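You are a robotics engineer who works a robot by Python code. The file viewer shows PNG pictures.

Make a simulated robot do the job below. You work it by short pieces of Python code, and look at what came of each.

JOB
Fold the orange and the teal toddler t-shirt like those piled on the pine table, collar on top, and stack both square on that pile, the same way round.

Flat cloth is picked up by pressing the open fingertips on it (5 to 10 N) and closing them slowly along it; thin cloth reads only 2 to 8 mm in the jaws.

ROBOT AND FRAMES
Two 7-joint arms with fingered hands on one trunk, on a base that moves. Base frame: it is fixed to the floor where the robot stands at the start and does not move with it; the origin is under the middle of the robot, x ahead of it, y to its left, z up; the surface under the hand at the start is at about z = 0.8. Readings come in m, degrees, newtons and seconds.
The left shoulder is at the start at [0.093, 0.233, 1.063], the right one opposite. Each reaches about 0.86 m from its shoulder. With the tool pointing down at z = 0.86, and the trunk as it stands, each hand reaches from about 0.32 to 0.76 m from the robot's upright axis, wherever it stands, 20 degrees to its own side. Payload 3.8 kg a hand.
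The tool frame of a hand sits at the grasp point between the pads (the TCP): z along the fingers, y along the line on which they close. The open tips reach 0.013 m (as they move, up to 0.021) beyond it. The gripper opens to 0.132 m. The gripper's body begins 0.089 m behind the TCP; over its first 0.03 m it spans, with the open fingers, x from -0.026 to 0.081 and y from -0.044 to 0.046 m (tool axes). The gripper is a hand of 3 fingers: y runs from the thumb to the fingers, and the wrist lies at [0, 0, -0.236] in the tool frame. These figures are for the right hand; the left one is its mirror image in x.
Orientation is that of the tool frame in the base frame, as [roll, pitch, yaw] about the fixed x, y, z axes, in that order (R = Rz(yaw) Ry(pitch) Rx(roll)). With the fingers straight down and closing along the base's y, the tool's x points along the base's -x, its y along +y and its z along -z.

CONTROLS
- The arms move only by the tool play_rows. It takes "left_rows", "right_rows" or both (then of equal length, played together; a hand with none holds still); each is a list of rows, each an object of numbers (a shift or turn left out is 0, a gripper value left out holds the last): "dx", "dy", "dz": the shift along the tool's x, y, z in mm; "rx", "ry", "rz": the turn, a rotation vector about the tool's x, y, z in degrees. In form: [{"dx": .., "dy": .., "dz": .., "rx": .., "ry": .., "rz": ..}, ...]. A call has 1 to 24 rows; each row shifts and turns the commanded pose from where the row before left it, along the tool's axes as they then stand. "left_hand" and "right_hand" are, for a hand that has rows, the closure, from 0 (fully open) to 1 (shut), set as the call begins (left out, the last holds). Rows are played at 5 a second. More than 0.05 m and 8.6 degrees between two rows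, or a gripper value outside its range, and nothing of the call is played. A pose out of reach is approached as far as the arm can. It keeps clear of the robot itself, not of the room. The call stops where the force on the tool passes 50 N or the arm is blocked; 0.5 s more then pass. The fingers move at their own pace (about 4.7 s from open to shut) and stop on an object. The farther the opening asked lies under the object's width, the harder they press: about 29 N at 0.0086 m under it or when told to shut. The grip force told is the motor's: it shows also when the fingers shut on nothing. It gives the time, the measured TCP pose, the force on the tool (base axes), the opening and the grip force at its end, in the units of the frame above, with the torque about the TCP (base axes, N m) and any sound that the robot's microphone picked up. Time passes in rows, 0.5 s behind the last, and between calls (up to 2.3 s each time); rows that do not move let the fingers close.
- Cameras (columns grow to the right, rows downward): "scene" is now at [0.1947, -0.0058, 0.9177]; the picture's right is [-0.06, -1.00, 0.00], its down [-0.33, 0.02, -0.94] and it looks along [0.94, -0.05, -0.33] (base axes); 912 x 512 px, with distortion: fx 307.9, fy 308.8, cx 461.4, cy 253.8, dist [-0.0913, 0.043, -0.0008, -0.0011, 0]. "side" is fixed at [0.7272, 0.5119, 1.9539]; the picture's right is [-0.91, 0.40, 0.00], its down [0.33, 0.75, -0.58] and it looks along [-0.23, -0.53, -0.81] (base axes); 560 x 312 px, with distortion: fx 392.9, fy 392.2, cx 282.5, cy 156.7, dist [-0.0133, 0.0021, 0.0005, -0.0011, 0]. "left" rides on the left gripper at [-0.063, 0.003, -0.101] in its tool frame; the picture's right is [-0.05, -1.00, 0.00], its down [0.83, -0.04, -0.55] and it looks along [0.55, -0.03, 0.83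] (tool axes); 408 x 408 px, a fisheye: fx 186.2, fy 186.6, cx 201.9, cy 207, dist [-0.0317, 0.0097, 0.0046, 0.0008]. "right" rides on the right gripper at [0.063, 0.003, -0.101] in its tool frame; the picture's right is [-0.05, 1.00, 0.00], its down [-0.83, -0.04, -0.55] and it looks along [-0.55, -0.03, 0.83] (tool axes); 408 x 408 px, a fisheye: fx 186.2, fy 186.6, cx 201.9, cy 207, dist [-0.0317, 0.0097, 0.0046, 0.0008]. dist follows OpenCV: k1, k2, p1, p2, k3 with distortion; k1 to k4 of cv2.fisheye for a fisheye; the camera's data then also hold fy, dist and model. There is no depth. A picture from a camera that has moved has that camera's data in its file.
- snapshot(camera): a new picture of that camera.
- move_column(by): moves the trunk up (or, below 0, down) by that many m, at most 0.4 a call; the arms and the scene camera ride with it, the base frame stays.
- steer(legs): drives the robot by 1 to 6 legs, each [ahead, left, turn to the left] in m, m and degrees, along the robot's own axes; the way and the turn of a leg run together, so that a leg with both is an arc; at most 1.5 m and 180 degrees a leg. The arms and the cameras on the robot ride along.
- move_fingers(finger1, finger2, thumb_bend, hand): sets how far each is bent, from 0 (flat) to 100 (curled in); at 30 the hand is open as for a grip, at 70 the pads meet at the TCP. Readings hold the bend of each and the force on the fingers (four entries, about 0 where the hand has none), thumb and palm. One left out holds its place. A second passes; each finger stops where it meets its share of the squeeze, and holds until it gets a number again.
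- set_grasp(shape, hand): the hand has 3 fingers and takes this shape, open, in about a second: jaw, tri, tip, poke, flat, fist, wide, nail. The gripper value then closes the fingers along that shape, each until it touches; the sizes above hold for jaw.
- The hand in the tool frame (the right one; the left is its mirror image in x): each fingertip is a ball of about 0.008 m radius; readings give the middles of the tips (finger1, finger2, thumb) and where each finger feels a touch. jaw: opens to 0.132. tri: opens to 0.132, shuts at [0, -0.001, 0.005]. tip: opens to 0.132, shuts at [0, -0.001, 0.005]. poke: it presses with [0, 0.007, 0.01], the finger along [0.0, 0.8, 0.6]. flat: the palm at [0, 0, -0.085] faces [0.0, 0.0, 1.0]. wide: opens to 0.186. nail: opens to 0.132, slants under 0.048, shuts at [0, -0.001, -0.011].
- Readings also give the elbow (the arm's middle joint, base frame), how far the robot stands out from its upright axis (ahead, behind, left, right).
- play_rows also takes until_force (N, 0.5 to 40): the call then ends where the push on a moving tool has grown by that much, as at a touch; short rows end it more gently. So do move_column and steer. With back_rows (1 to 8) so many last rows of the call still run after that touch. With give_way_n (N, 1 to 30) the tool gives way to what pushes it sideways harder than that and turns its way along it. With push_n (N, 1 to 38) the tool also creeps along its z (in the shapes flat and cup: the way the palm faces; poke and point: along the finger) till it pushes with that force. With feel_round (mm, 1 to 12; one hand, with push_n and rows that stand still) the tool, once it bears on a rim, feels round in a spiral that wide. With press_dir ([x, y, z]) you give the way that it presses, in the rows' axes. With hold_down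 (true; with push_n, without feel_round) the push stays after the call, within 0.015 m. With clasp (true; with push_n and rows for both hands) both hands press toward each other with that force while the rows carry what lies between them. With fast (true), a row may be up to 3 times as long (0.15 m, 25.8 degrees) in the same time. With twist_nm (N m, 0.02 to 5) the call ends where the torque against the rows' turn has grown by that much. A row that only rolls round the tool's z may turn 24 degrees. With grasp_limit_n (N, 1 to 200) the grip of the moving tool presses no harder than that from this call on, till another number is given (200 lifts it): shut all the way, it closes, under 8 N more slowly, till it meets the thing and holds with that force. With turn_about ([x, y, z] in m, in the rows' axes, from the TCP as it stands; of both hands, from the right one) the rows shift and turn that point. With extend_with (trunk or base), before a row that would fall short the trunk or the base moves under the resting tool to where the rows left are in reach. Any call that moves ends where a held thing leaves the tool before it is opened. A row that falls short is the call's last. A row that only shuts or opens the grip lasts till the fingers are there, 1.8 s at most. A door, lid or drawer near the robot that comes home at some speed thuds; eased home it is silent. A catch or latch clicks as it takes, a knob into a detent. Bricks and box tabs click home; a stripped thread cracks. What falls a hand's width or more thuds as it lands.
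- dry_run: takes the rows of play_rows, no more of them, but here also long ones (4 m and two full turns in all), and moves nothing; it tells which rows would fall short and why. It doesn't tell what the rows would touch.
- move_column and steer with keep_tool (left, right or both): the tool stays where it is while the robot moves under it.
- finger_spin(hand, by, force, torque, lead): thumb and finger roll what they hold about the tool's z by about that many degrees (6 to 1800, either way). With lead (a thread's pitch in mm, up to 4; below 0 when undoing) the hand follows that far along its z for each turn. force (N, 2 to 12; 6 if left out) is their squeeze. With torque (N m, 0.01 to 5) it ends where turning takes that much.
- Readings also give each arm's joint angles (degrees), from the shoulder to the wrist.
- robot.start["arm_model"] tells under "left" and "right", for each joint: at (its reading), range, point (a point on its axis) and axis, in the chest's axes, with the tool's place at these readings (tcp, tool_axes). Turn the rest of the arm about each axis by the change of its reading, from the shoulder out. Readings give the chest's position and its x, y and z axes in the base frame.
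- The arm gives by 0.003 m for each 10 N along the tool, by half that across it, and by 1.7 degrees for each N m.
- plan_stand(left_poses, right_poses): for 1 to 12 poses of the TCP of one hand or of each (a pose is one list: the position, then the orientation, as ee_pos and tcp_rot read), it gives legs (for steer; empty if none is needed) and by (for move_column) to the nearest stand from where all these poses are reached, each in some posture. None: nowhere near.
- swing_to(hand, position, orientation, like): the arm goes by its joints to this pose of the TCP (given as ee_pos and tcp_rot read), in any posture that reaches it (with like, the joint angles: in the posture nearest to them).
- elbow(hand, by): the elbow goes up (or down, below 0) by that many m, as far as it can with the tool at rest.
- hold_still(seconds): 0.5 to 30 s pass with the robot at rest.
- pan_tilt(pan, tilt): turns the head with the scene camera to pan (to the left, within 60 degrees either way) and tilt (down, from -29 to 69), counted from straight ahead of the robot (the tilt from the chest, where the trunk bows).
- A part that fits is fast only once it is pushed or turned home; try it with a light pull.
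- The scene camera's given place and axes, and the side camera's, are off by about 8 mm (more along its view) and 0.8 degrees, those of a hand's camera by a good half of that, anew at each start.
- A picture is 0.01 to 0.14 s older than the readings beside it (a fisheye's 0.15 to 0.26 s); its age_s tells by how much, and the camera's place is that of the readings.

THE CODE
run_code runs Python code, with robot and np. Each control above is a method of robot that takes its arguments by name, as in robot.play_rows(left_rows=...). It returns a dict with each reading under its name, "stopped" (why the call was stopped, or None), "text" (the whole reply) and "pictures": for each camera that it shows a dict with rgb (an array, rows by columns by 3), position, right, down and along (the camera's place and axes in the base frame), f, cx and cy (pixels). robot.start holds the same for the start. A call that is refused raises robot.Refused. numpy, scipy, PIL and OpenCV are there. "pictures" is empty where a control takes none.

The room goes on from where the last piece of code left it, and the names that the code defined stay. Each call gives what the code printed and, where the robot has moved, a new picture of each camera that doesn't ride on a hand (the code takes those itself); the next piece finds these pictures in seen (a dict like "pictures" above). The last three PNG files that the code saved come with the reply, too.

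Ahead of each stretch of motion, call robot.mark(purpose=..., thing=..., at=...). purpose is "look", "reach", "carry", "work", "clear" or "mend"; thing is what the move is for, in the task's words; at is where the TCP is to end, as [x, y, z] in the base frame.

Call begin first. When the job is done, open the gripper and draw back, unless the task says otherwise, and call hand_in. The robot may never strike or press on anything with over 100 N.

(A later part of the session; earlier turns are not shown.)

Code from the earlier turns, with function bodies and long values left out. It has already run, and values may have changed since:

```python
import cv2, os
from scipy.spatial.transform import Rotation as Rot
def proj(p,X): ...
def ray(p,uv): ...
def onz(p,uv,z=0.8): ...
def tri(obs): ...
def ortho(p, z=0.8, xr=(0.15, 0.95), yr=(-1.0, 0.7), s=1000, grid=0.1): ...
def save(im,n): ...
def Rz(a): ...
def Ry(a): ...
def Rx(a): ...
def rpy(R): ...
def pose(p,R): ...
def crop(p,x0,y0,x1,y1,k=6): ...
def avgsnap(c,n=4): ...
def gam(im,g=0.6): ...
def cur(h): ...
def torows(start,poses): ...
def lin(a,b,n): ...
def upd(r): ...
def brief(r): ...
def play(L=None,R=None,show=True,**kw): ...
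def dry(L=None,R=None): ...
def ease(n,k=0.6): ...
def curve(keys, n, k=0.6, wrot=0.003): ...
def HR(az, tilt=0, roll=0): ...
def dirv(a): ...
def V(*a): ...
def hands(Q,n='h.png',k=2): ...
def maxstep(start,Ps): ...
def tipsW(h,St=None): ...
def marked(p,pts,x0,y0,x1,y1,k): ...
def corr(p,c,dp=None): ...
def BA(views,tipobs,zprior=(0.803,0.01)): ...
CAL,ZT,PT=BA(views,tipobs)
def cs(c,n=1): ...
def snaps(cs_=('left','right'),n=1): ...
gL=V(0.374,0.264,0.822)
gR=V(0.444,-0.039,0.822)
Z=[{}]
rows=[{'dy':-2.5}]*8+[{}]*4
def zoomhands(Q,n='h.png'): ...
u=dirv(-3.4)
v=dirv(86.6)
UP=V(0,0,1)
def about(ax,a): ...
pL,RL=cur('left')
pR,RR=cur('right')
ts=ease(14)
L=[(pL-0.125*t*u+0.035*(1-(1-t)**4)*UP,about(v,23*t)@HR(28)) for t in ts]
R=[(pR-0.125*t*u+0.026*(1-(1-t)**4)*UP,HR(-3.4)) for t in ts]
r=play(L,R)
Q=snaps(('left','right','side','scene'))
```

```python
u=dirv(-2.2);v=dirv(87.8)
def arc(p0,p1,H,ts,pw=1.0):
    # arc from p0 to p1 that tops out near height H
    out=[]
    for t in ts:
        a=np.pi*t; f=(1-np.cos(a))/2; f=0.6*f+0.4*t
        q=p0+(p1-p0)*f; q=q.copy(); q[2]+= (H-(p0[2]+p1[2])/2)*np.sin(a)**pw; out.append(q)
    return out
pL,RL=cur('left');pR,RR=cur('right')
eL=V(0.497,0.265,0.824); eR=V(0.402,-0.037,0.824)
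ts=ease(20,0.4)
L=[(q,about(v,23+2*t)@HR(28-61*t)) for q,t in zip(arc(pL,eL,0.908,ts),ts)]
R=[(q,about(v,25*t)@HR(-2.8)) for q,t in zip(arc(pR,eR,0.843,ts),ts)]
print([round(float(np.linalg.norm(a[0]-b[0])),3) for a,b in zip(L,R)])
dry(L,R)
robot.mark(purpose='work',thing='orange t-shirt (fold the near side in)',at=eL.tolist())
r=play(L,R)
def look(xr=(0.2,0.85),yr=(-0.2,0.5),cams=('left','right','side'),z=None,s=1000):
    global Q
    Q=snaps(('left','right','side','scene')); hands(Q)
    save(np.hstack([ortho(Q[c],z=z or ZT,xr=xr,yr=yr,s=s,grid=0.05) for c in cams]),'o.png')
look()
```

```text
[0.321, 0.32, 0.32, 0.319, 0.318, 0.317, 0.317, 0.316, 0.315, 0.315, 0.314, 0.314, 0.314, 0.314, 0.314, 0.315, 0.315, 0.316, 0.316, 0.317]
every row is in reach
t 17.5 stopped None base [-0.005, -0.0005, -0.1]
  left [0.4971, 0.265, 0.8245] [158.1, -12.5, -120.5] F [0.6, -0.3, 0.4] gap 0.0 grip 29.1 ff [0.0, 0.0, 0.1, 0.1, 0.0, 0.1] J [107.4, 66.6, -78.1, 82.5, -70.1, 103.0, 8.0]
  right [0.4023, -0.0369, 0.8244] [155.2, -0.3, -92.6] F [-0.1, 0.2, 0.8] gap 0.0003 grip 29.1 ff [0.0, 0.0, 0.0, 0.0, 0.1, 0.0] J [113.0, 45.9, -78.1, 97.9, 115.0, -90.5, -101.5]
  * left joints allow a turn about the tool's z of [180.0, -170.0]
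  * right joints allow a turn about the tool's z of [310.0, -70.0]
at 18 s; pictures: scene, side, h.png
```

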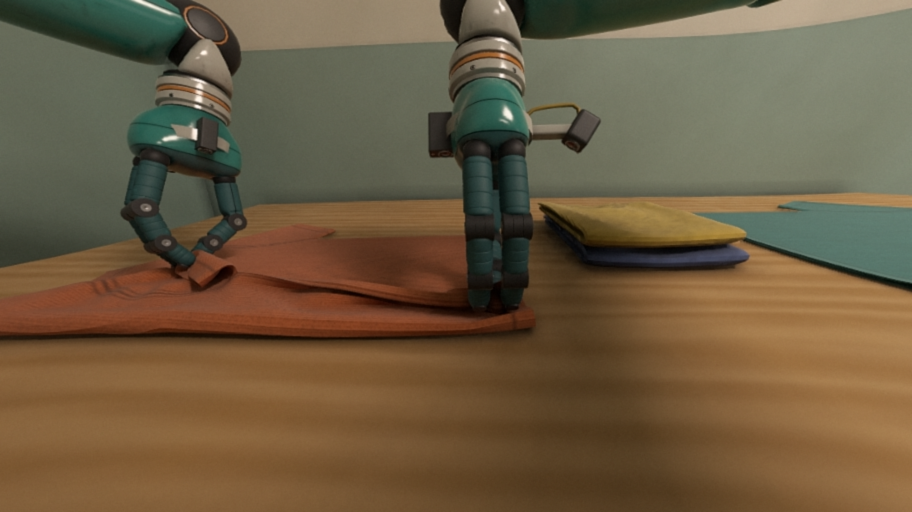

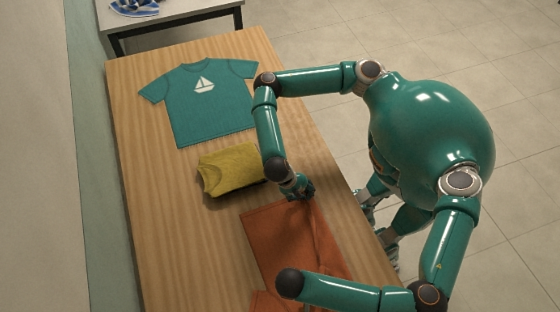

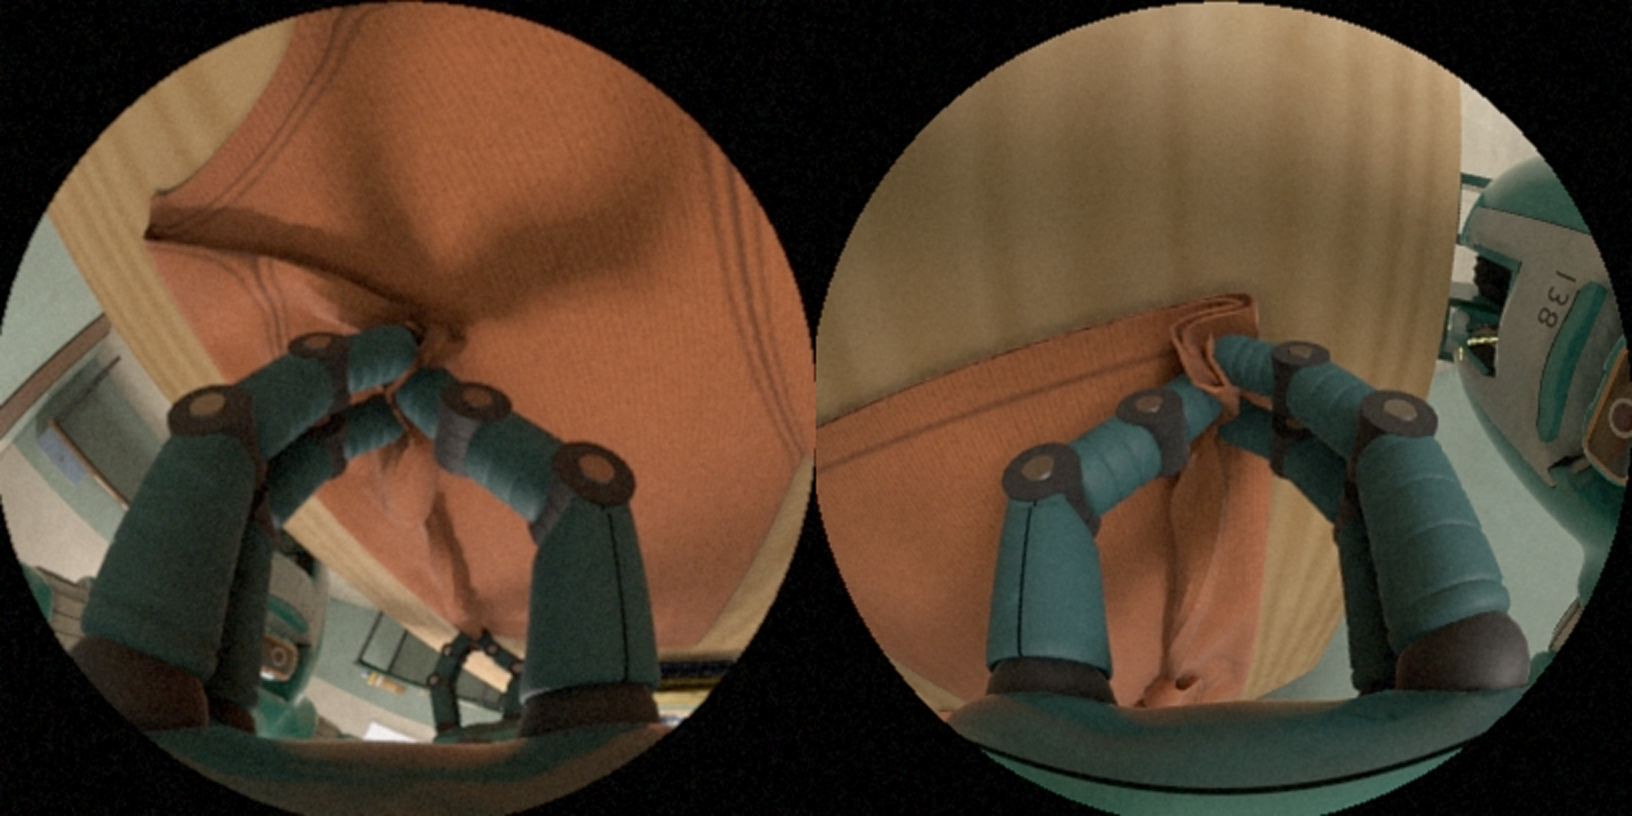

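View /workdir/runs/start0/o.png

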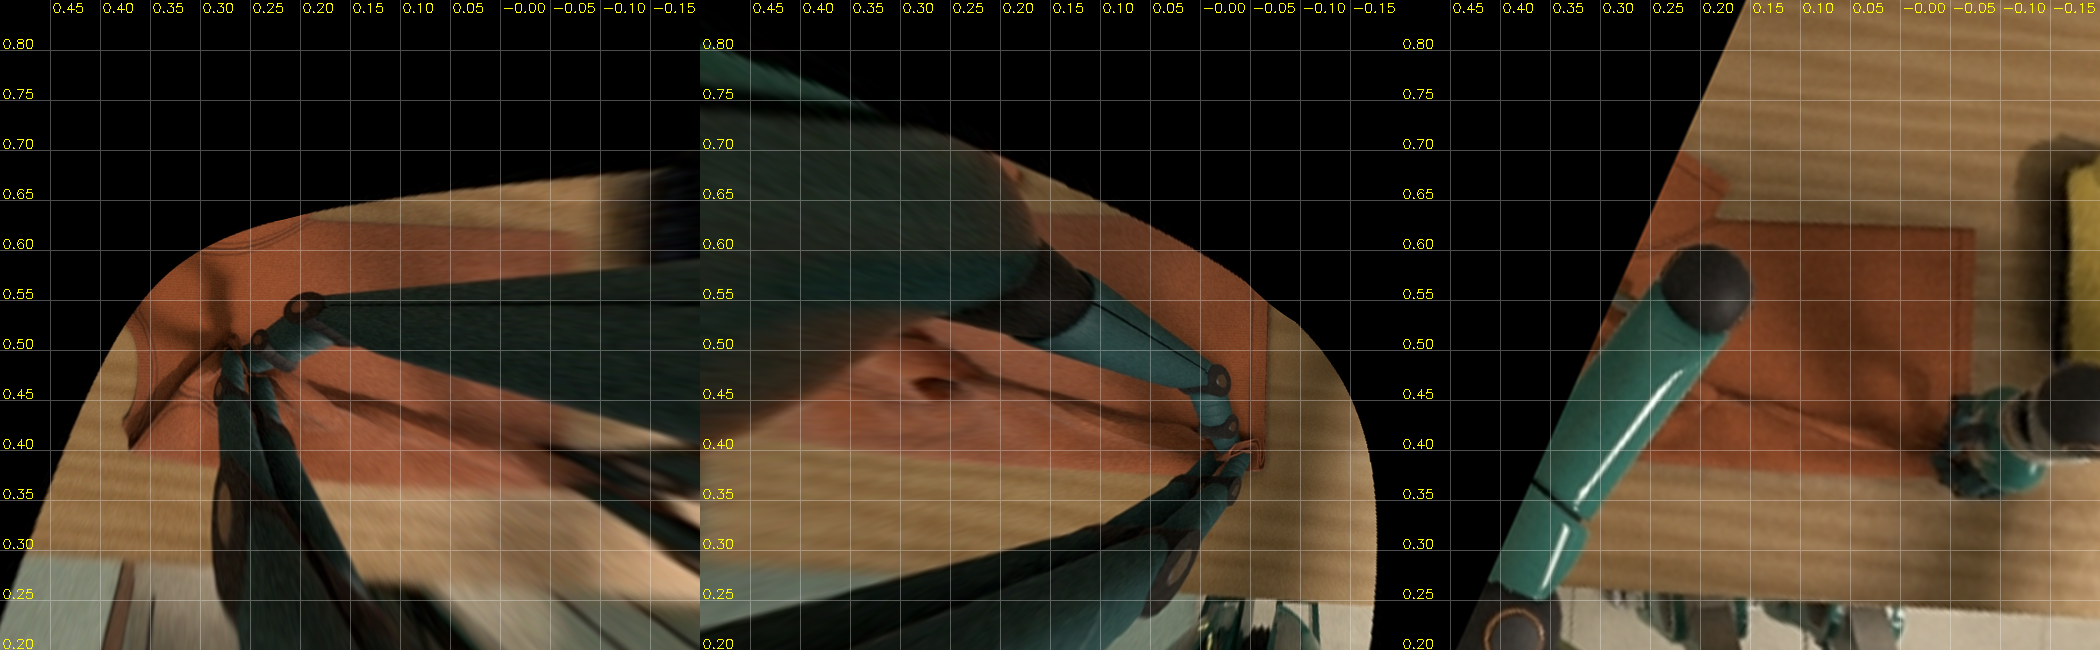

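```python
pL,RL=cur('left');pR,RR=cur('right')
robot.mark(purpose='work',thing='orange t-shirt (lay the near side down)',at=(pL-0.013*u+0.004*v).tolist())
L=lin((pL,RL),(pL-0.013*u+0.005*v-0.002*UP,about(v,20)@HR(-33)),3)
r=play(L,None,show=False)
pL,RL=cur('left')
robot.mark(purpose='clear',thing='orange t-shirt (near side)',at=(pL+0.016*dirv(-33)+0.005*UP).tolist())
L=lin((pL,RL),(V(*(pL+0.018*dirv(-33))[:2],0.826),HR(-33,4)),7)
R=lin((pR,RR),(V(*(pR+0.018*u)[:2],0.827),HR(-2.8,4)),7)
r=play(L,R,left_hand=0.72,right_hand=0.72)
Q=snaps(); zoomhands(Q)
```

```text
t 20.4 stopped None base [-0.005, -0.0005, -0.1]
  left [0.4994, 0.2601, 0.826] [176.1, 0.0, -123.2] F [-0.1, 0.1, 0.0] gap 0.0386 grip 0.1 ff [0.0, 0.0, 0.0, 0.0, 0.0, 0.0] J [107.6, 77.5, -76.9, 106.1, -83.2, 87.0, 19.9]
  right [0.4201, -0.0373, 0.8264] [175.9, 0.0, -92.7] F [-0.1, 0.0, -0.1] gap 0.0377 grip 0.1 ff [0.0, 0.0, 0.2, 0.0, 0.0, 0.0] J [118.1, 49.4, -80.8, 112.0, 98.5, -83.4, -89.3]
  * left joints allow a turn about the tool's z of [190.0, -150.0]
  * right joints allow a turn about the tool's z of [300.0, -80.0]
at 20 s; pictures: scene, side, h.png
```

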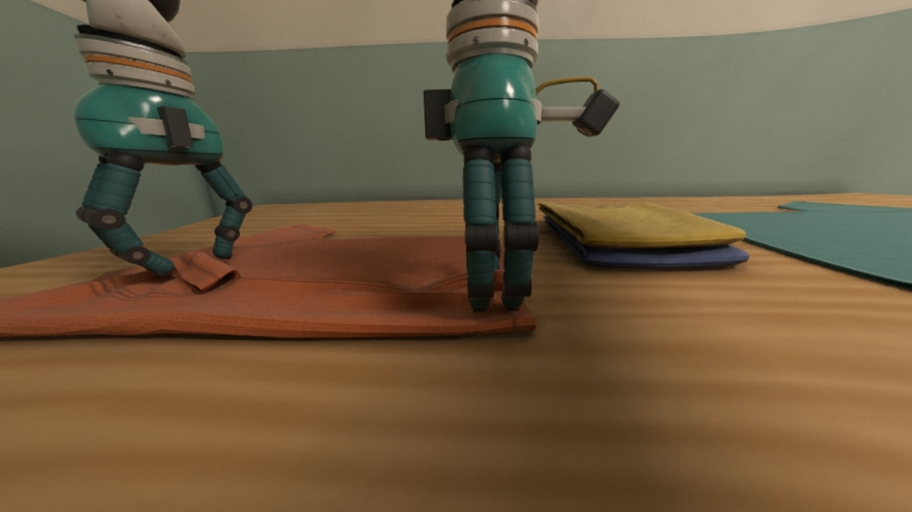

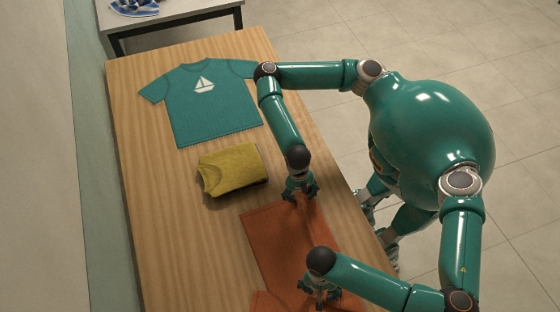

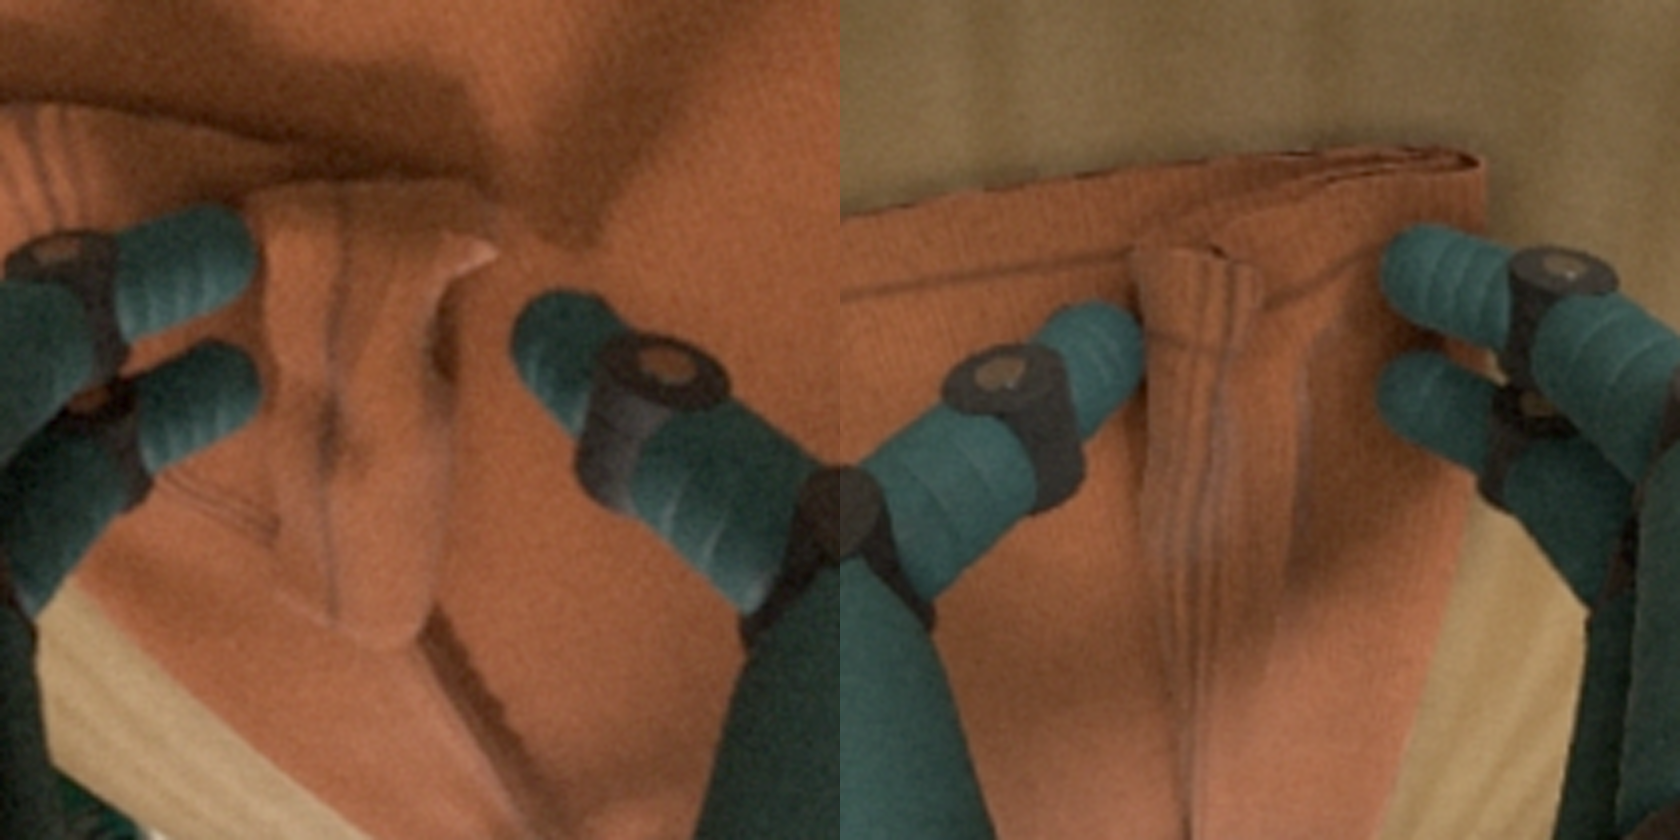

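```python
pL,RL=cur('left');pR,RR=cur('right')
d=dirv(-28)
robot.mark(purpose='work',thing='orange t-shirt (smooth the near flap)',at=(pL+0.1*d+0.03*UP).tolist())
L=curve([(pL,RL),(pL+0.012*d-0.002*UP,HR(-33,-3)),(pL+0.065*d-0.002*UP,HR(-33,-3)),(pL+0.11*d+0.045*UP,HR(-32))],12,0.3)
R=curve([(pR,RR),(pR+0.012*u+0.001*UP,HR(-2.8,-3)),(pR+0.065*u+0.001*UP,HR(-2.8,-3)),(pR+0.11*u+0.045*UP-0.03*v,HR(-2.2))],12,0.3)
r=play(L,R)
def look(xr=(0.2,0.85),yr=(-0.2,0.5),cams=('left','right','side'),z=None,s=800):
    global Q
    Q=snaps(('left','right','side','scene')); hands(Q)
    save(np.hstack([ortho(Q[c],z=z or ZT,xr=xr,yr=yr,s=s,grid=0.05) for c in cams]),'o.png')
look()
```

```text
t 23.2 stopped None base [-0.005, -0.0005, -0.1]
  left [0.5968, 0.2088, 0.8703] [-179.8, -0.2, -122.2] F [-0.3, 0.0, -0.1] gap 0.0386 grip 0.0 ff [0.0, 0.1, 0.0, 0.0, 0.0, 0.0] J [113.9, 62.4, -74.5, 82.2, -83.5, 91.4, 13.5]
  right [0.5292, -0.072, 0.8719] [-179.9, -0.1, -92.3] F [0.3, 0.2, 0.0] gap 0.0377 grip 0.0 ff [0.1, 0.1, 0.0, 0.0, 0.0, 0.0] J [120.9, 51.3, -79.0, 93.7, 99.0, -88.5, -108.7]
  * left joints allow a turn about the tool's z of [180.0, -160.0]
  * right joints allow a turn about the tool's z of [310.0, -60.0]
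at 23 s; pictures: scene, side, h.png, o.png
```

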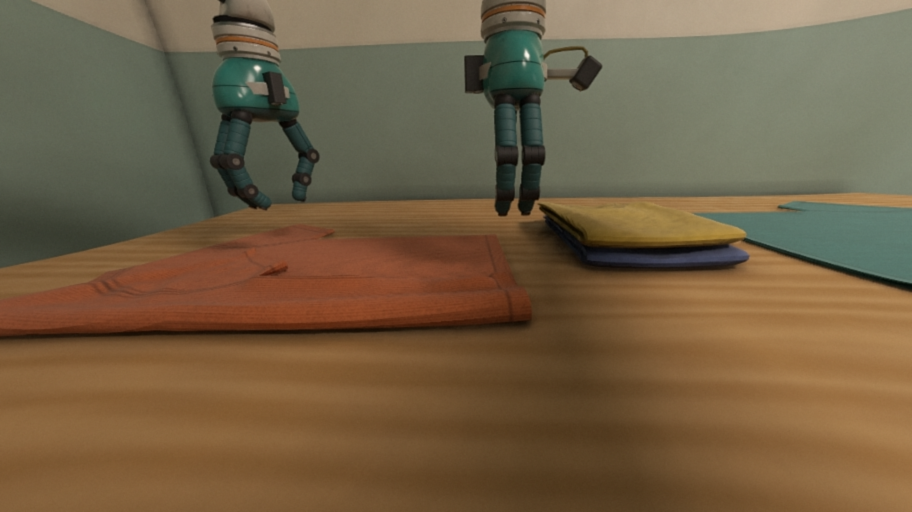

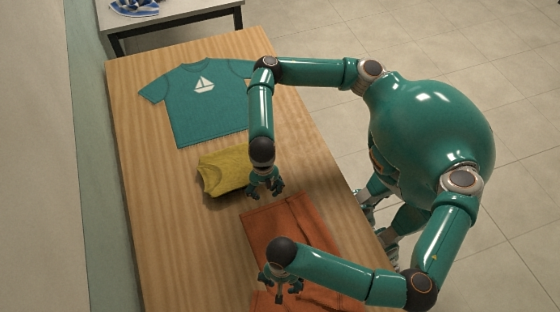

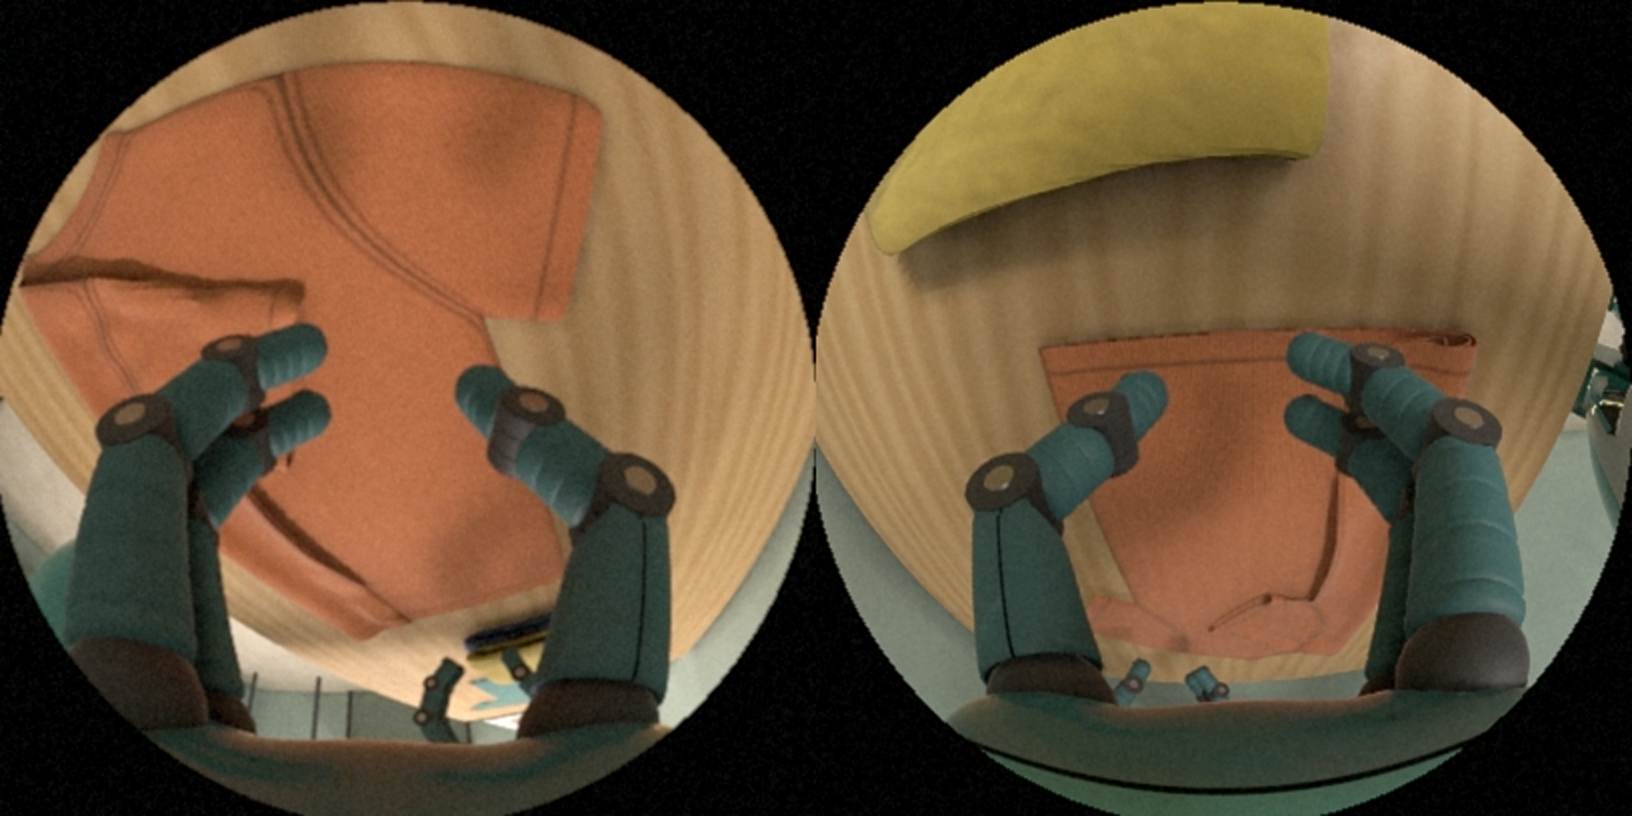

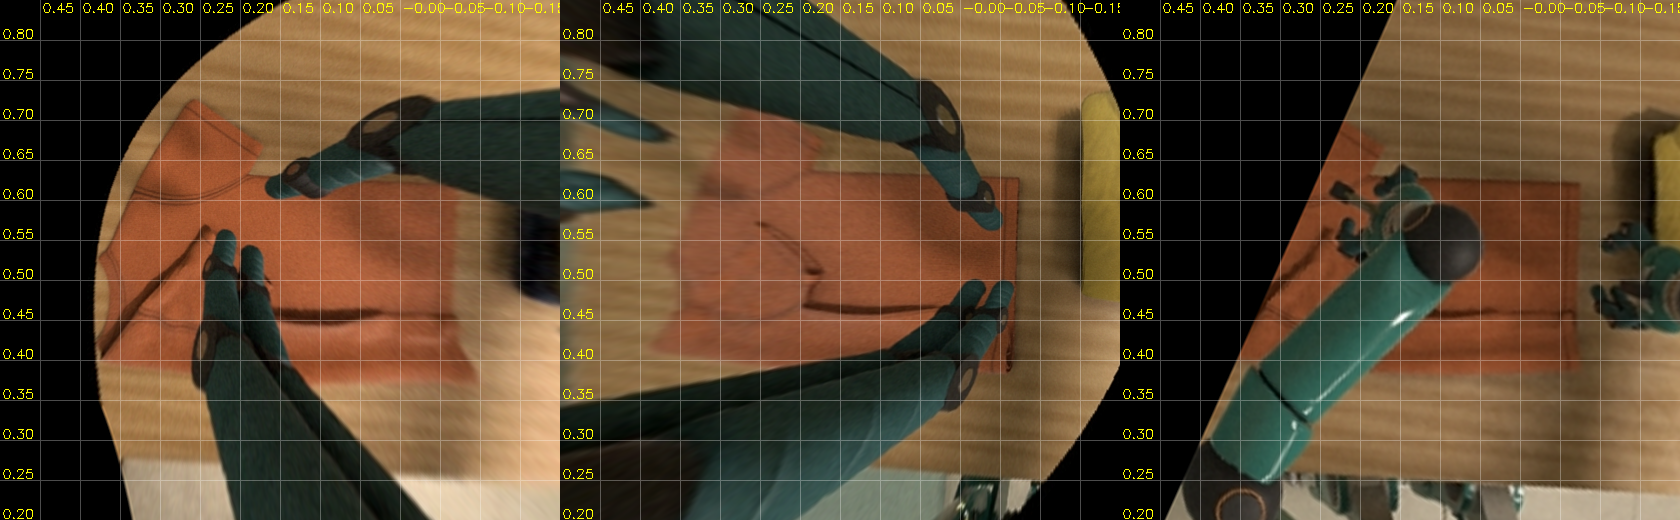

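```python
Q2=Q
save(ortho(Q['left'],z=0.806,xr=(0.33,0.78),yr=(-0.12,0.45),s=2400,grid=0.05),'a.png')
save(ortho(Q['right'],z=0.806,xr=(0.33,0.78),yr=(-0.22,0.35),s=2400,grid=0.05),'b.png')
```

```text
at 23 s; pictures: a.png, b.png
```

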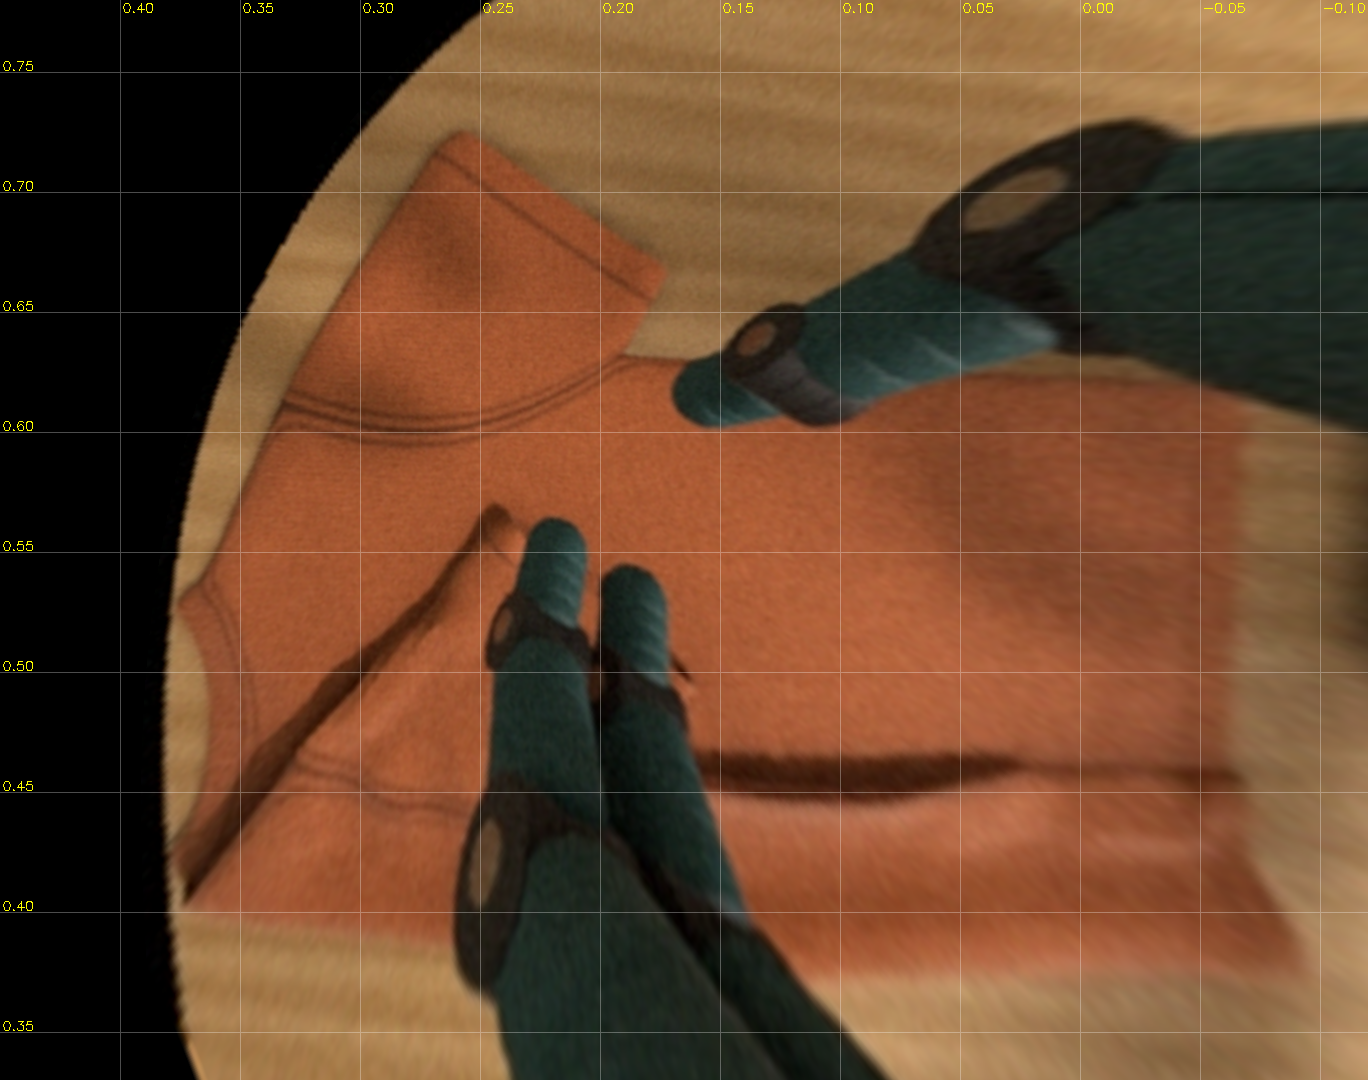

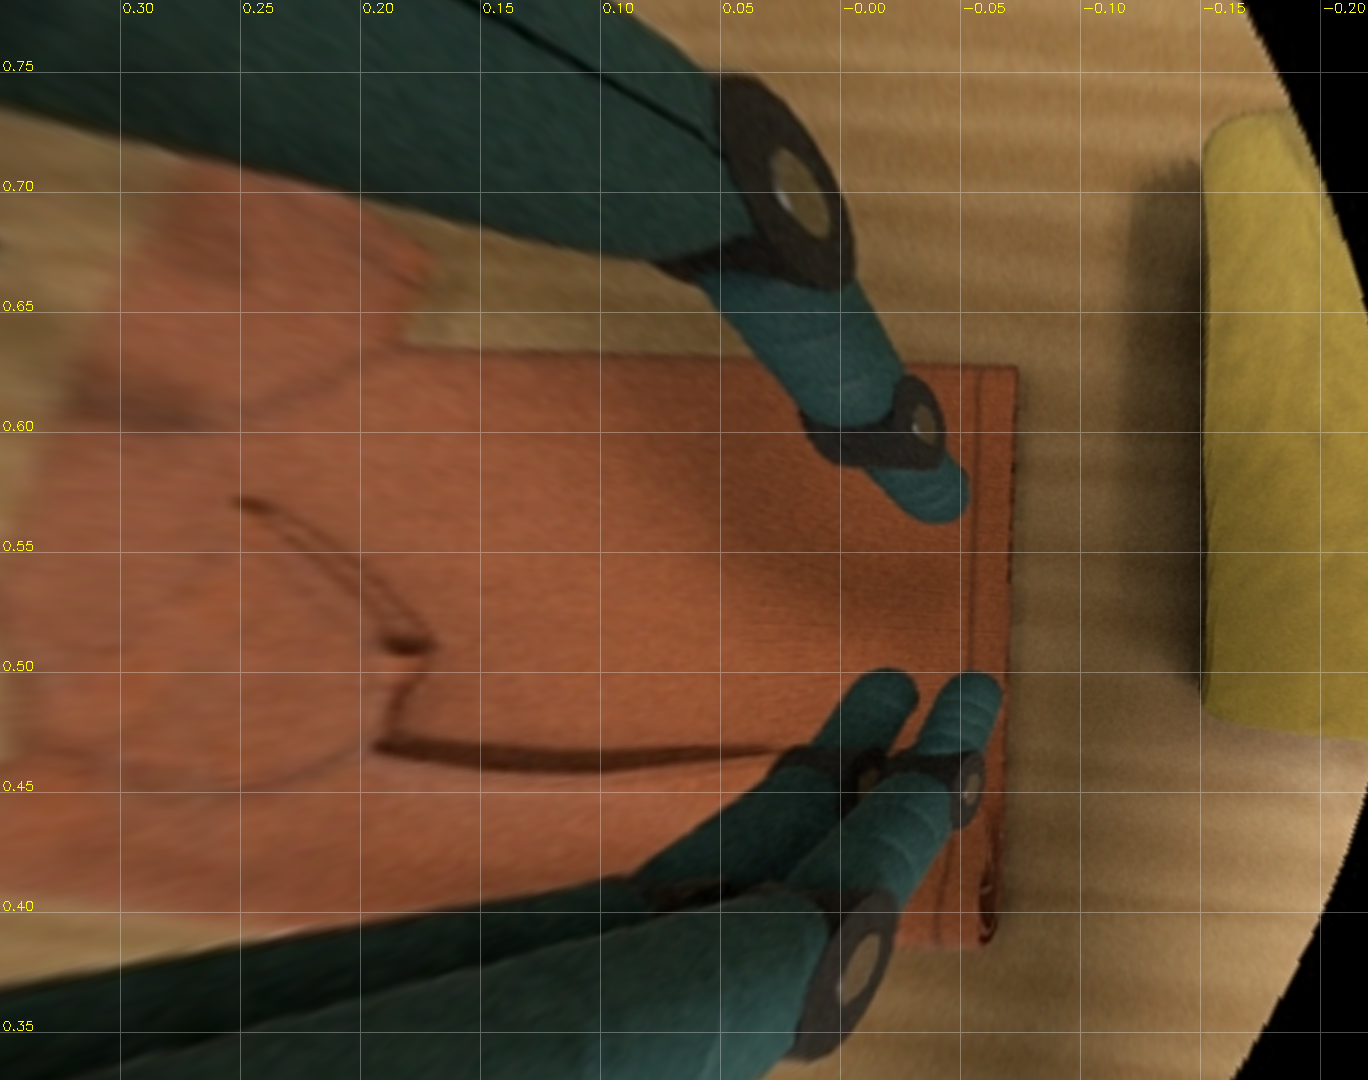

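```python
nL=dirv(-34)
gL=V(0.7124,0.2374,0.85)-0.015*nL; gR=V(0.627,-0.074,0.85)-0.015*u+0.024*v
robot.mark(purpose='reach',thing='orange t-shirt (far sleeve and hem corner)',at=gL.tolist())
r=upd(robot.steer(legs=[[0.055,0.13,0]])); brief(r); print(r['chest position'],r['stands out'])
L=curve([cur('left'),(gL,HR(-34))],6); R=curve([cur('right'),(gR,HR(-2.2))],6)
dry(L,R)
r=play(L,R,left_hand=0.69,right_hand=0.69)
Q=snaps(); hands(Q)
def tipmarks(im,xr,yr,s,hs=('left','right')):
    for h in hs:
        for t in tipsW(h): cv2.circle(im,(int((yr[1]-t[1])*s),int((xr[1]-t[0])*s)),int(0.008*s),(255,255,255),1)
    return im
def near(h,z=0.805,w=0.13,s=3000):
    p=cur(h)[0]; xr=(p[0]-w,p[0]+w); yr=(p[1]-w,p[1]+w)
    im=ortho(Q[h],z=z,xr=xr,yr=yr,s=s,grid=0.025); n=int(2*w*s)-1
    return tipmarks(im,xr,yr,s,(h,))[:n,:n]
save(np.hstack([near('left'),near('right')]),'o.png')
```

```text
t 24.8 stopped None base [0.0567, 0.1279, 0.1]
  left [0.6528, 0.3404, 0.8702] [-179.7, -0.2, -122.0] F [-0.1, 0.0, 0.0] gap 0.0386 grip 0.0 ff [0.0, 0.0, 0.0, 0.0, 0.1, 0.1] J [114.0, 62.4, -74.4, 82.2, -83.5, 91.4, 13.5]
  right [0.5851, 0.0598, 0.872] [-179.9, -0.3, -92.2] F [0.2, 0.0, 0.1] gap 0.0377 grip 0.0 ff [0.0, 0.0, 0.1, 0.1, 0.0, 0.0] J [121.0, 51.2, -79.0, 93.8, 99.0, -88.6, -108.6]
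[0.1021, 0.1308, 1.0525] [0.66, 0.28, 0.47, 0.4]
every row is in reach
t 26.4 stopped None base [0.0567, 0.1279, 0.1]
  left [0.6986, 0.2446, 0.8504] [179.8, -0.2, -124.1] F [-0.1, 0.2, 0.1] gap 0.0418 grip 0.1 ff [0.0, 0.0, 0.0, 0.1, 0.0, 0.1] J [116.7, 42.7, -76.0, 60.9, -86.1, 91.1, 9.7]
  right [0.6123, -0.0506, 0.8494] [-179.9, 0.4, -92.2] F [0.1, 0.0, -0.2] gap 0.0412 grip 0.0 ff [0.0, 0.0, 0.0, 0.1, 0.0, 0.0] J [114.8, 64.3, -79.0, 93.9, 97.5, -86.2, -122.5]
  * left joints allow a turn about the tool's z of [180.0, -160.0]
  * right joints allow a turn about the tool's z of [300.0, -50.0]
at 26 s; pictures: scene, side, h.png, o.png
```

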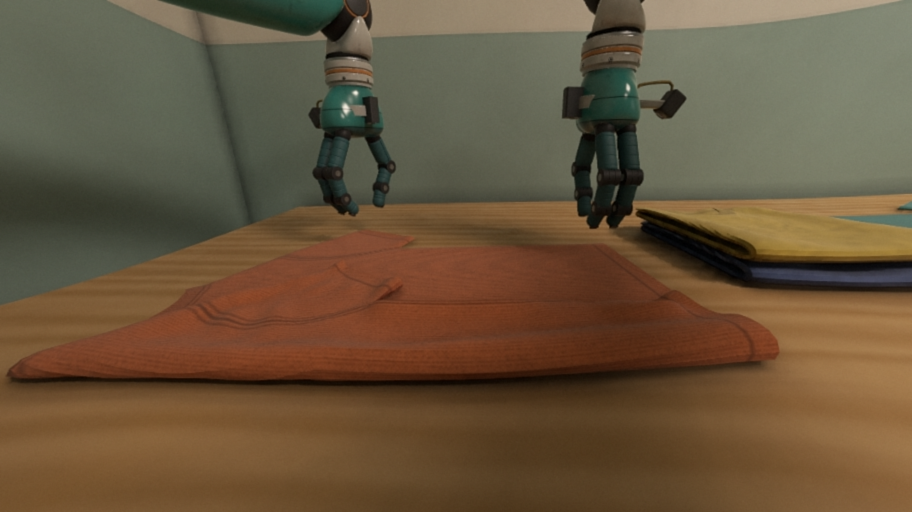

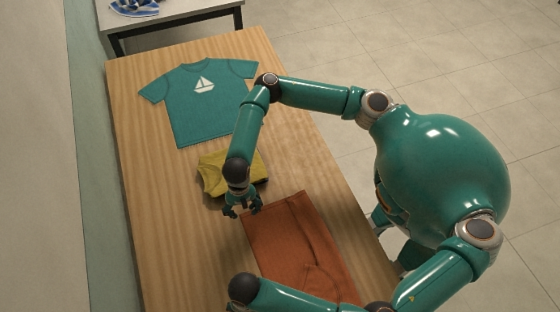

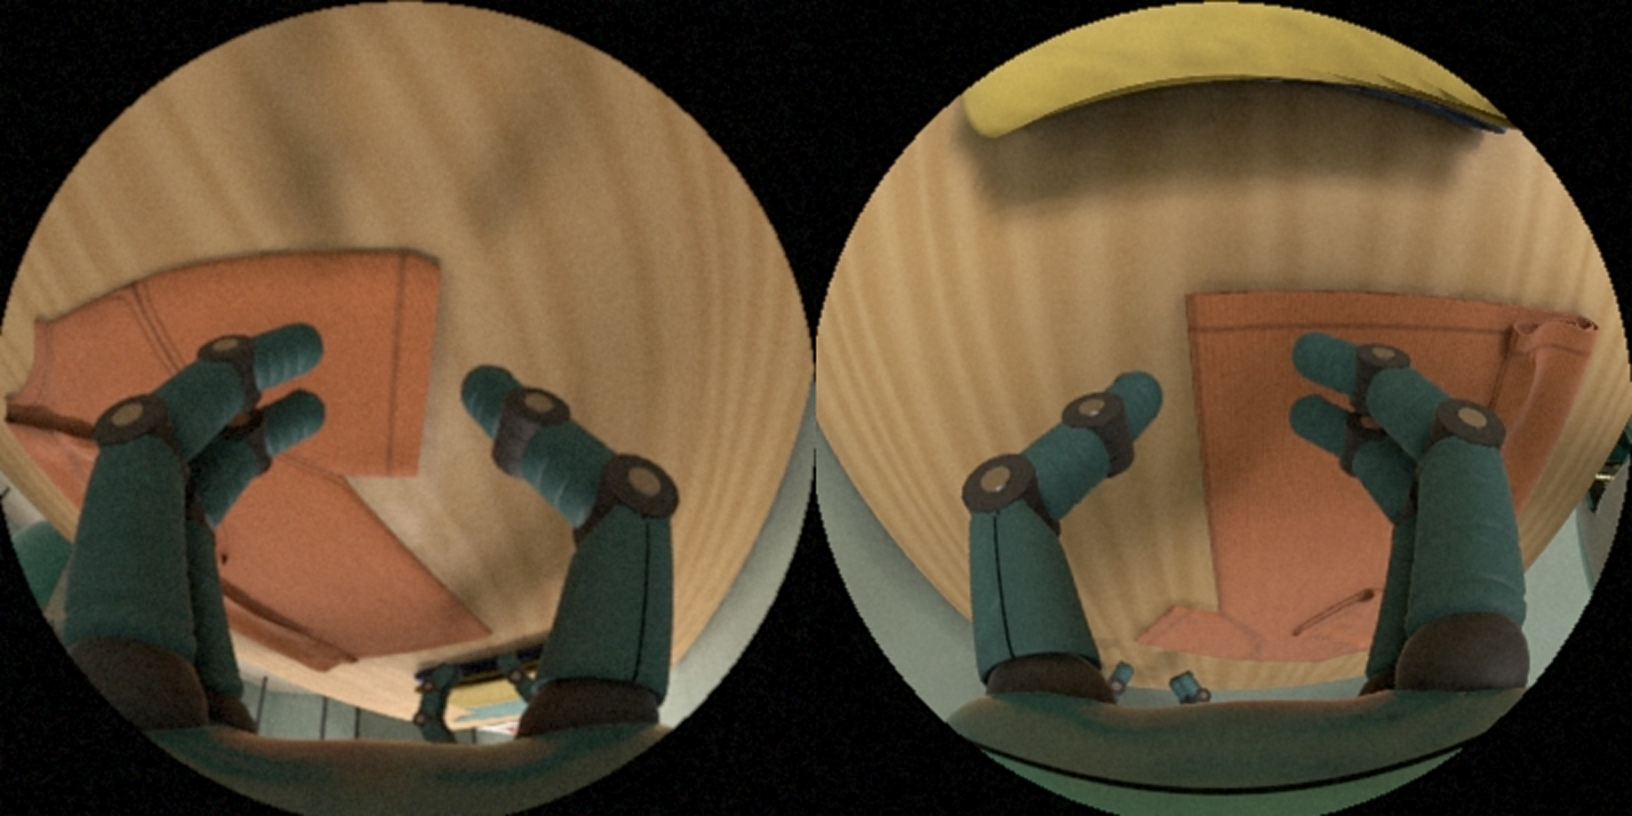

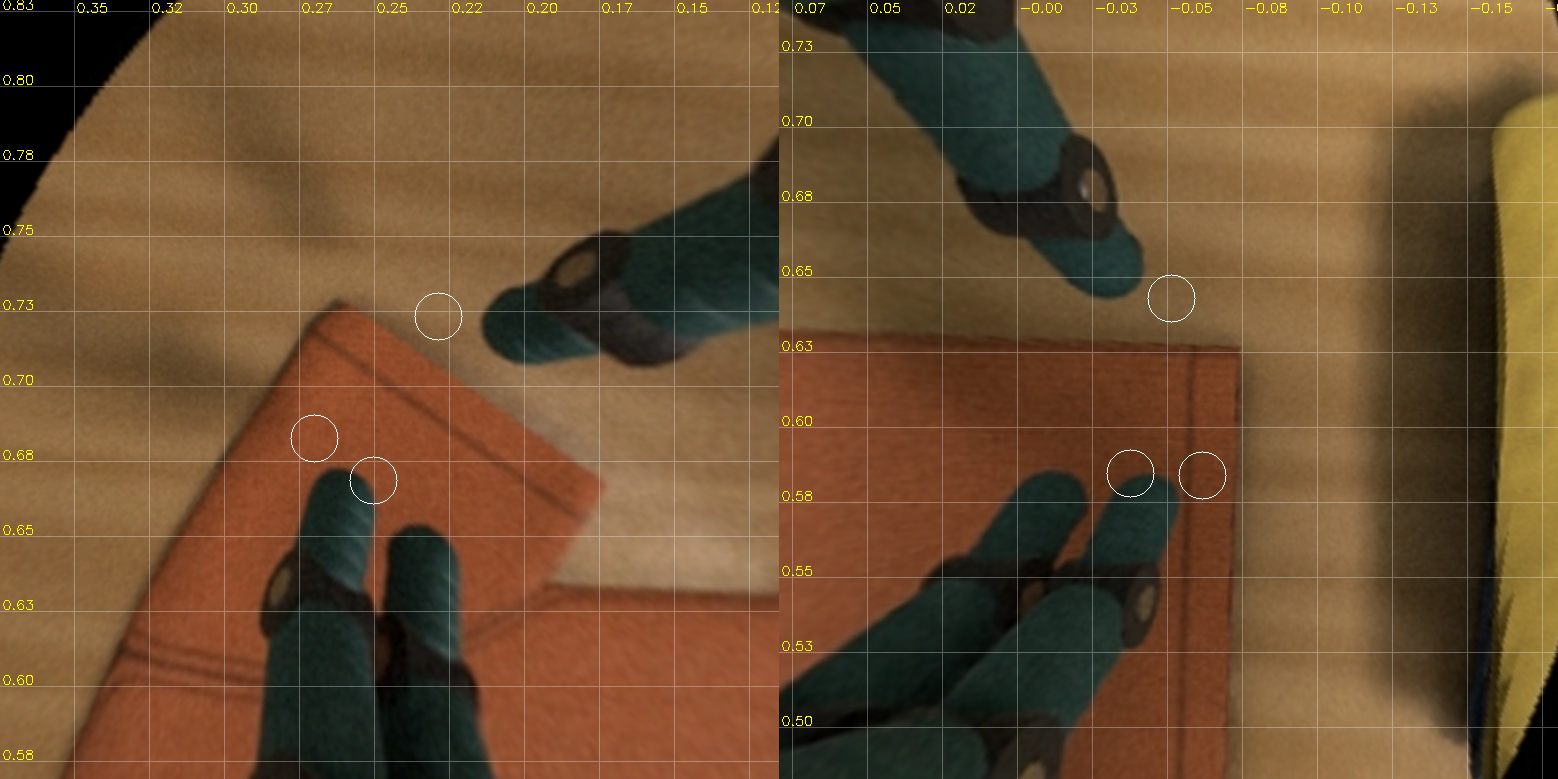

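```python
def press(hs,n=6,f=7,show=False):
    r=upd(robot.play_rows(**{h+'_rows':[{}]*n for h in hs},push_n=f))
    if show: brief(r)
    return r
def pinch(dy,n,f=7,extra=4):
    a={}
    for h,d in dy.items(): a[h+'_rows']=[{'dy':d/n}]*n+[{}]*extra; a[h+'_hand']=1.0
    r=upd(robot.play_rows(**a,push_n=f)); brief(r); return r
robot.mark(purpose='reach',thing='orange t-shirt (far sleeve and hem corner)',at=[0.699,0.245,0.813])
L=curve([cur('left'),(V(0.699,0.245,0.820),HR(-34))],3); R=curve([cur('right'),(V(0.612,-0.050,0.821),HR(-2.2))],3)
play(L,R,show=False)
press(('left','right'),5,show=True)
robot.mark(purpose='work',thing='orange t-shirt (pinch the far edge)',at=[0.68,0.257,0.813])
pinch({'left':22,'right':22},7)
Q=snaps(); zoomhands(Q)
```

```text
t 28.9 stopped None base [0.0567, 0.1279, 0.1]
  left [0.6995, 0.2457, 0.8132] [-179.9, 0.1, -124.1] F [0.4, 0.7, 8.4] gap 0.0409 grip 0.0 ff [0.0, 0.0, 0.0, 0.1, 0.0, 0.1] J [113.5, 42.0, -76.9, 61.2, -88.0, 87.5, 9.8]
  right [0.6117, -0.0508, 0.8162] [179.9, -0.2, -92.2] F [0.2, -0.7, 7.5] gap 0.0412 grip 0.1 ff [0.0, 0.0, 0.0, 0.0, 0.0, 0.0] J [111.6, 63.0, -79.9, 93.8, 94.8, -83.7, -122.1]
  * left_mean force [0.01, 0.24, 3.9]
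  * right_mean force [0.0, -0.38, 4.32]
  * left joints allow a turn about the tool's z of [180.0, -160.0]
  * right joints allow a turn about the tool's z of [290.0, -50.0]
t 31.6 stopped None base [0.0567, 0.1279, 0.1]
  left [0.6817, 0.2572, 0.8132] [-179.7, 0.0, -124.1] F [-0.9, 0.2, 5.6] gap 0.0 grip 29.2 ff [0.1, 0.0, 0.0, 0.1, 0.0, 0.0] J [112.4, 46.6, -76.5, 69.4, -88.0, 87.0, 13.4]
  right [0.5898, -0.0483, 0.8163] [-179.8, -0.1, -92.2] F [-0.4, 0.2, 5.0] gap 0.0 grip 29.1 ff [0.0, 0.0, 0.0, 0.0, 0.0, 0.0] J [111.1, 65.2, -79.4, 99.9, 94.1, -83.3, -118.2]
  * left_mean force [-0.65, 0.3, 7.06]
  * right_mean force [-0.36, -0.46, 7.57]
  * left joints allow a turn about the tool's z of [180.0, -160.0]
  * right joints allow a turn about the tool's z of [290.0, -50.0]
at 32 s; pictures: scene, side, h.png
```

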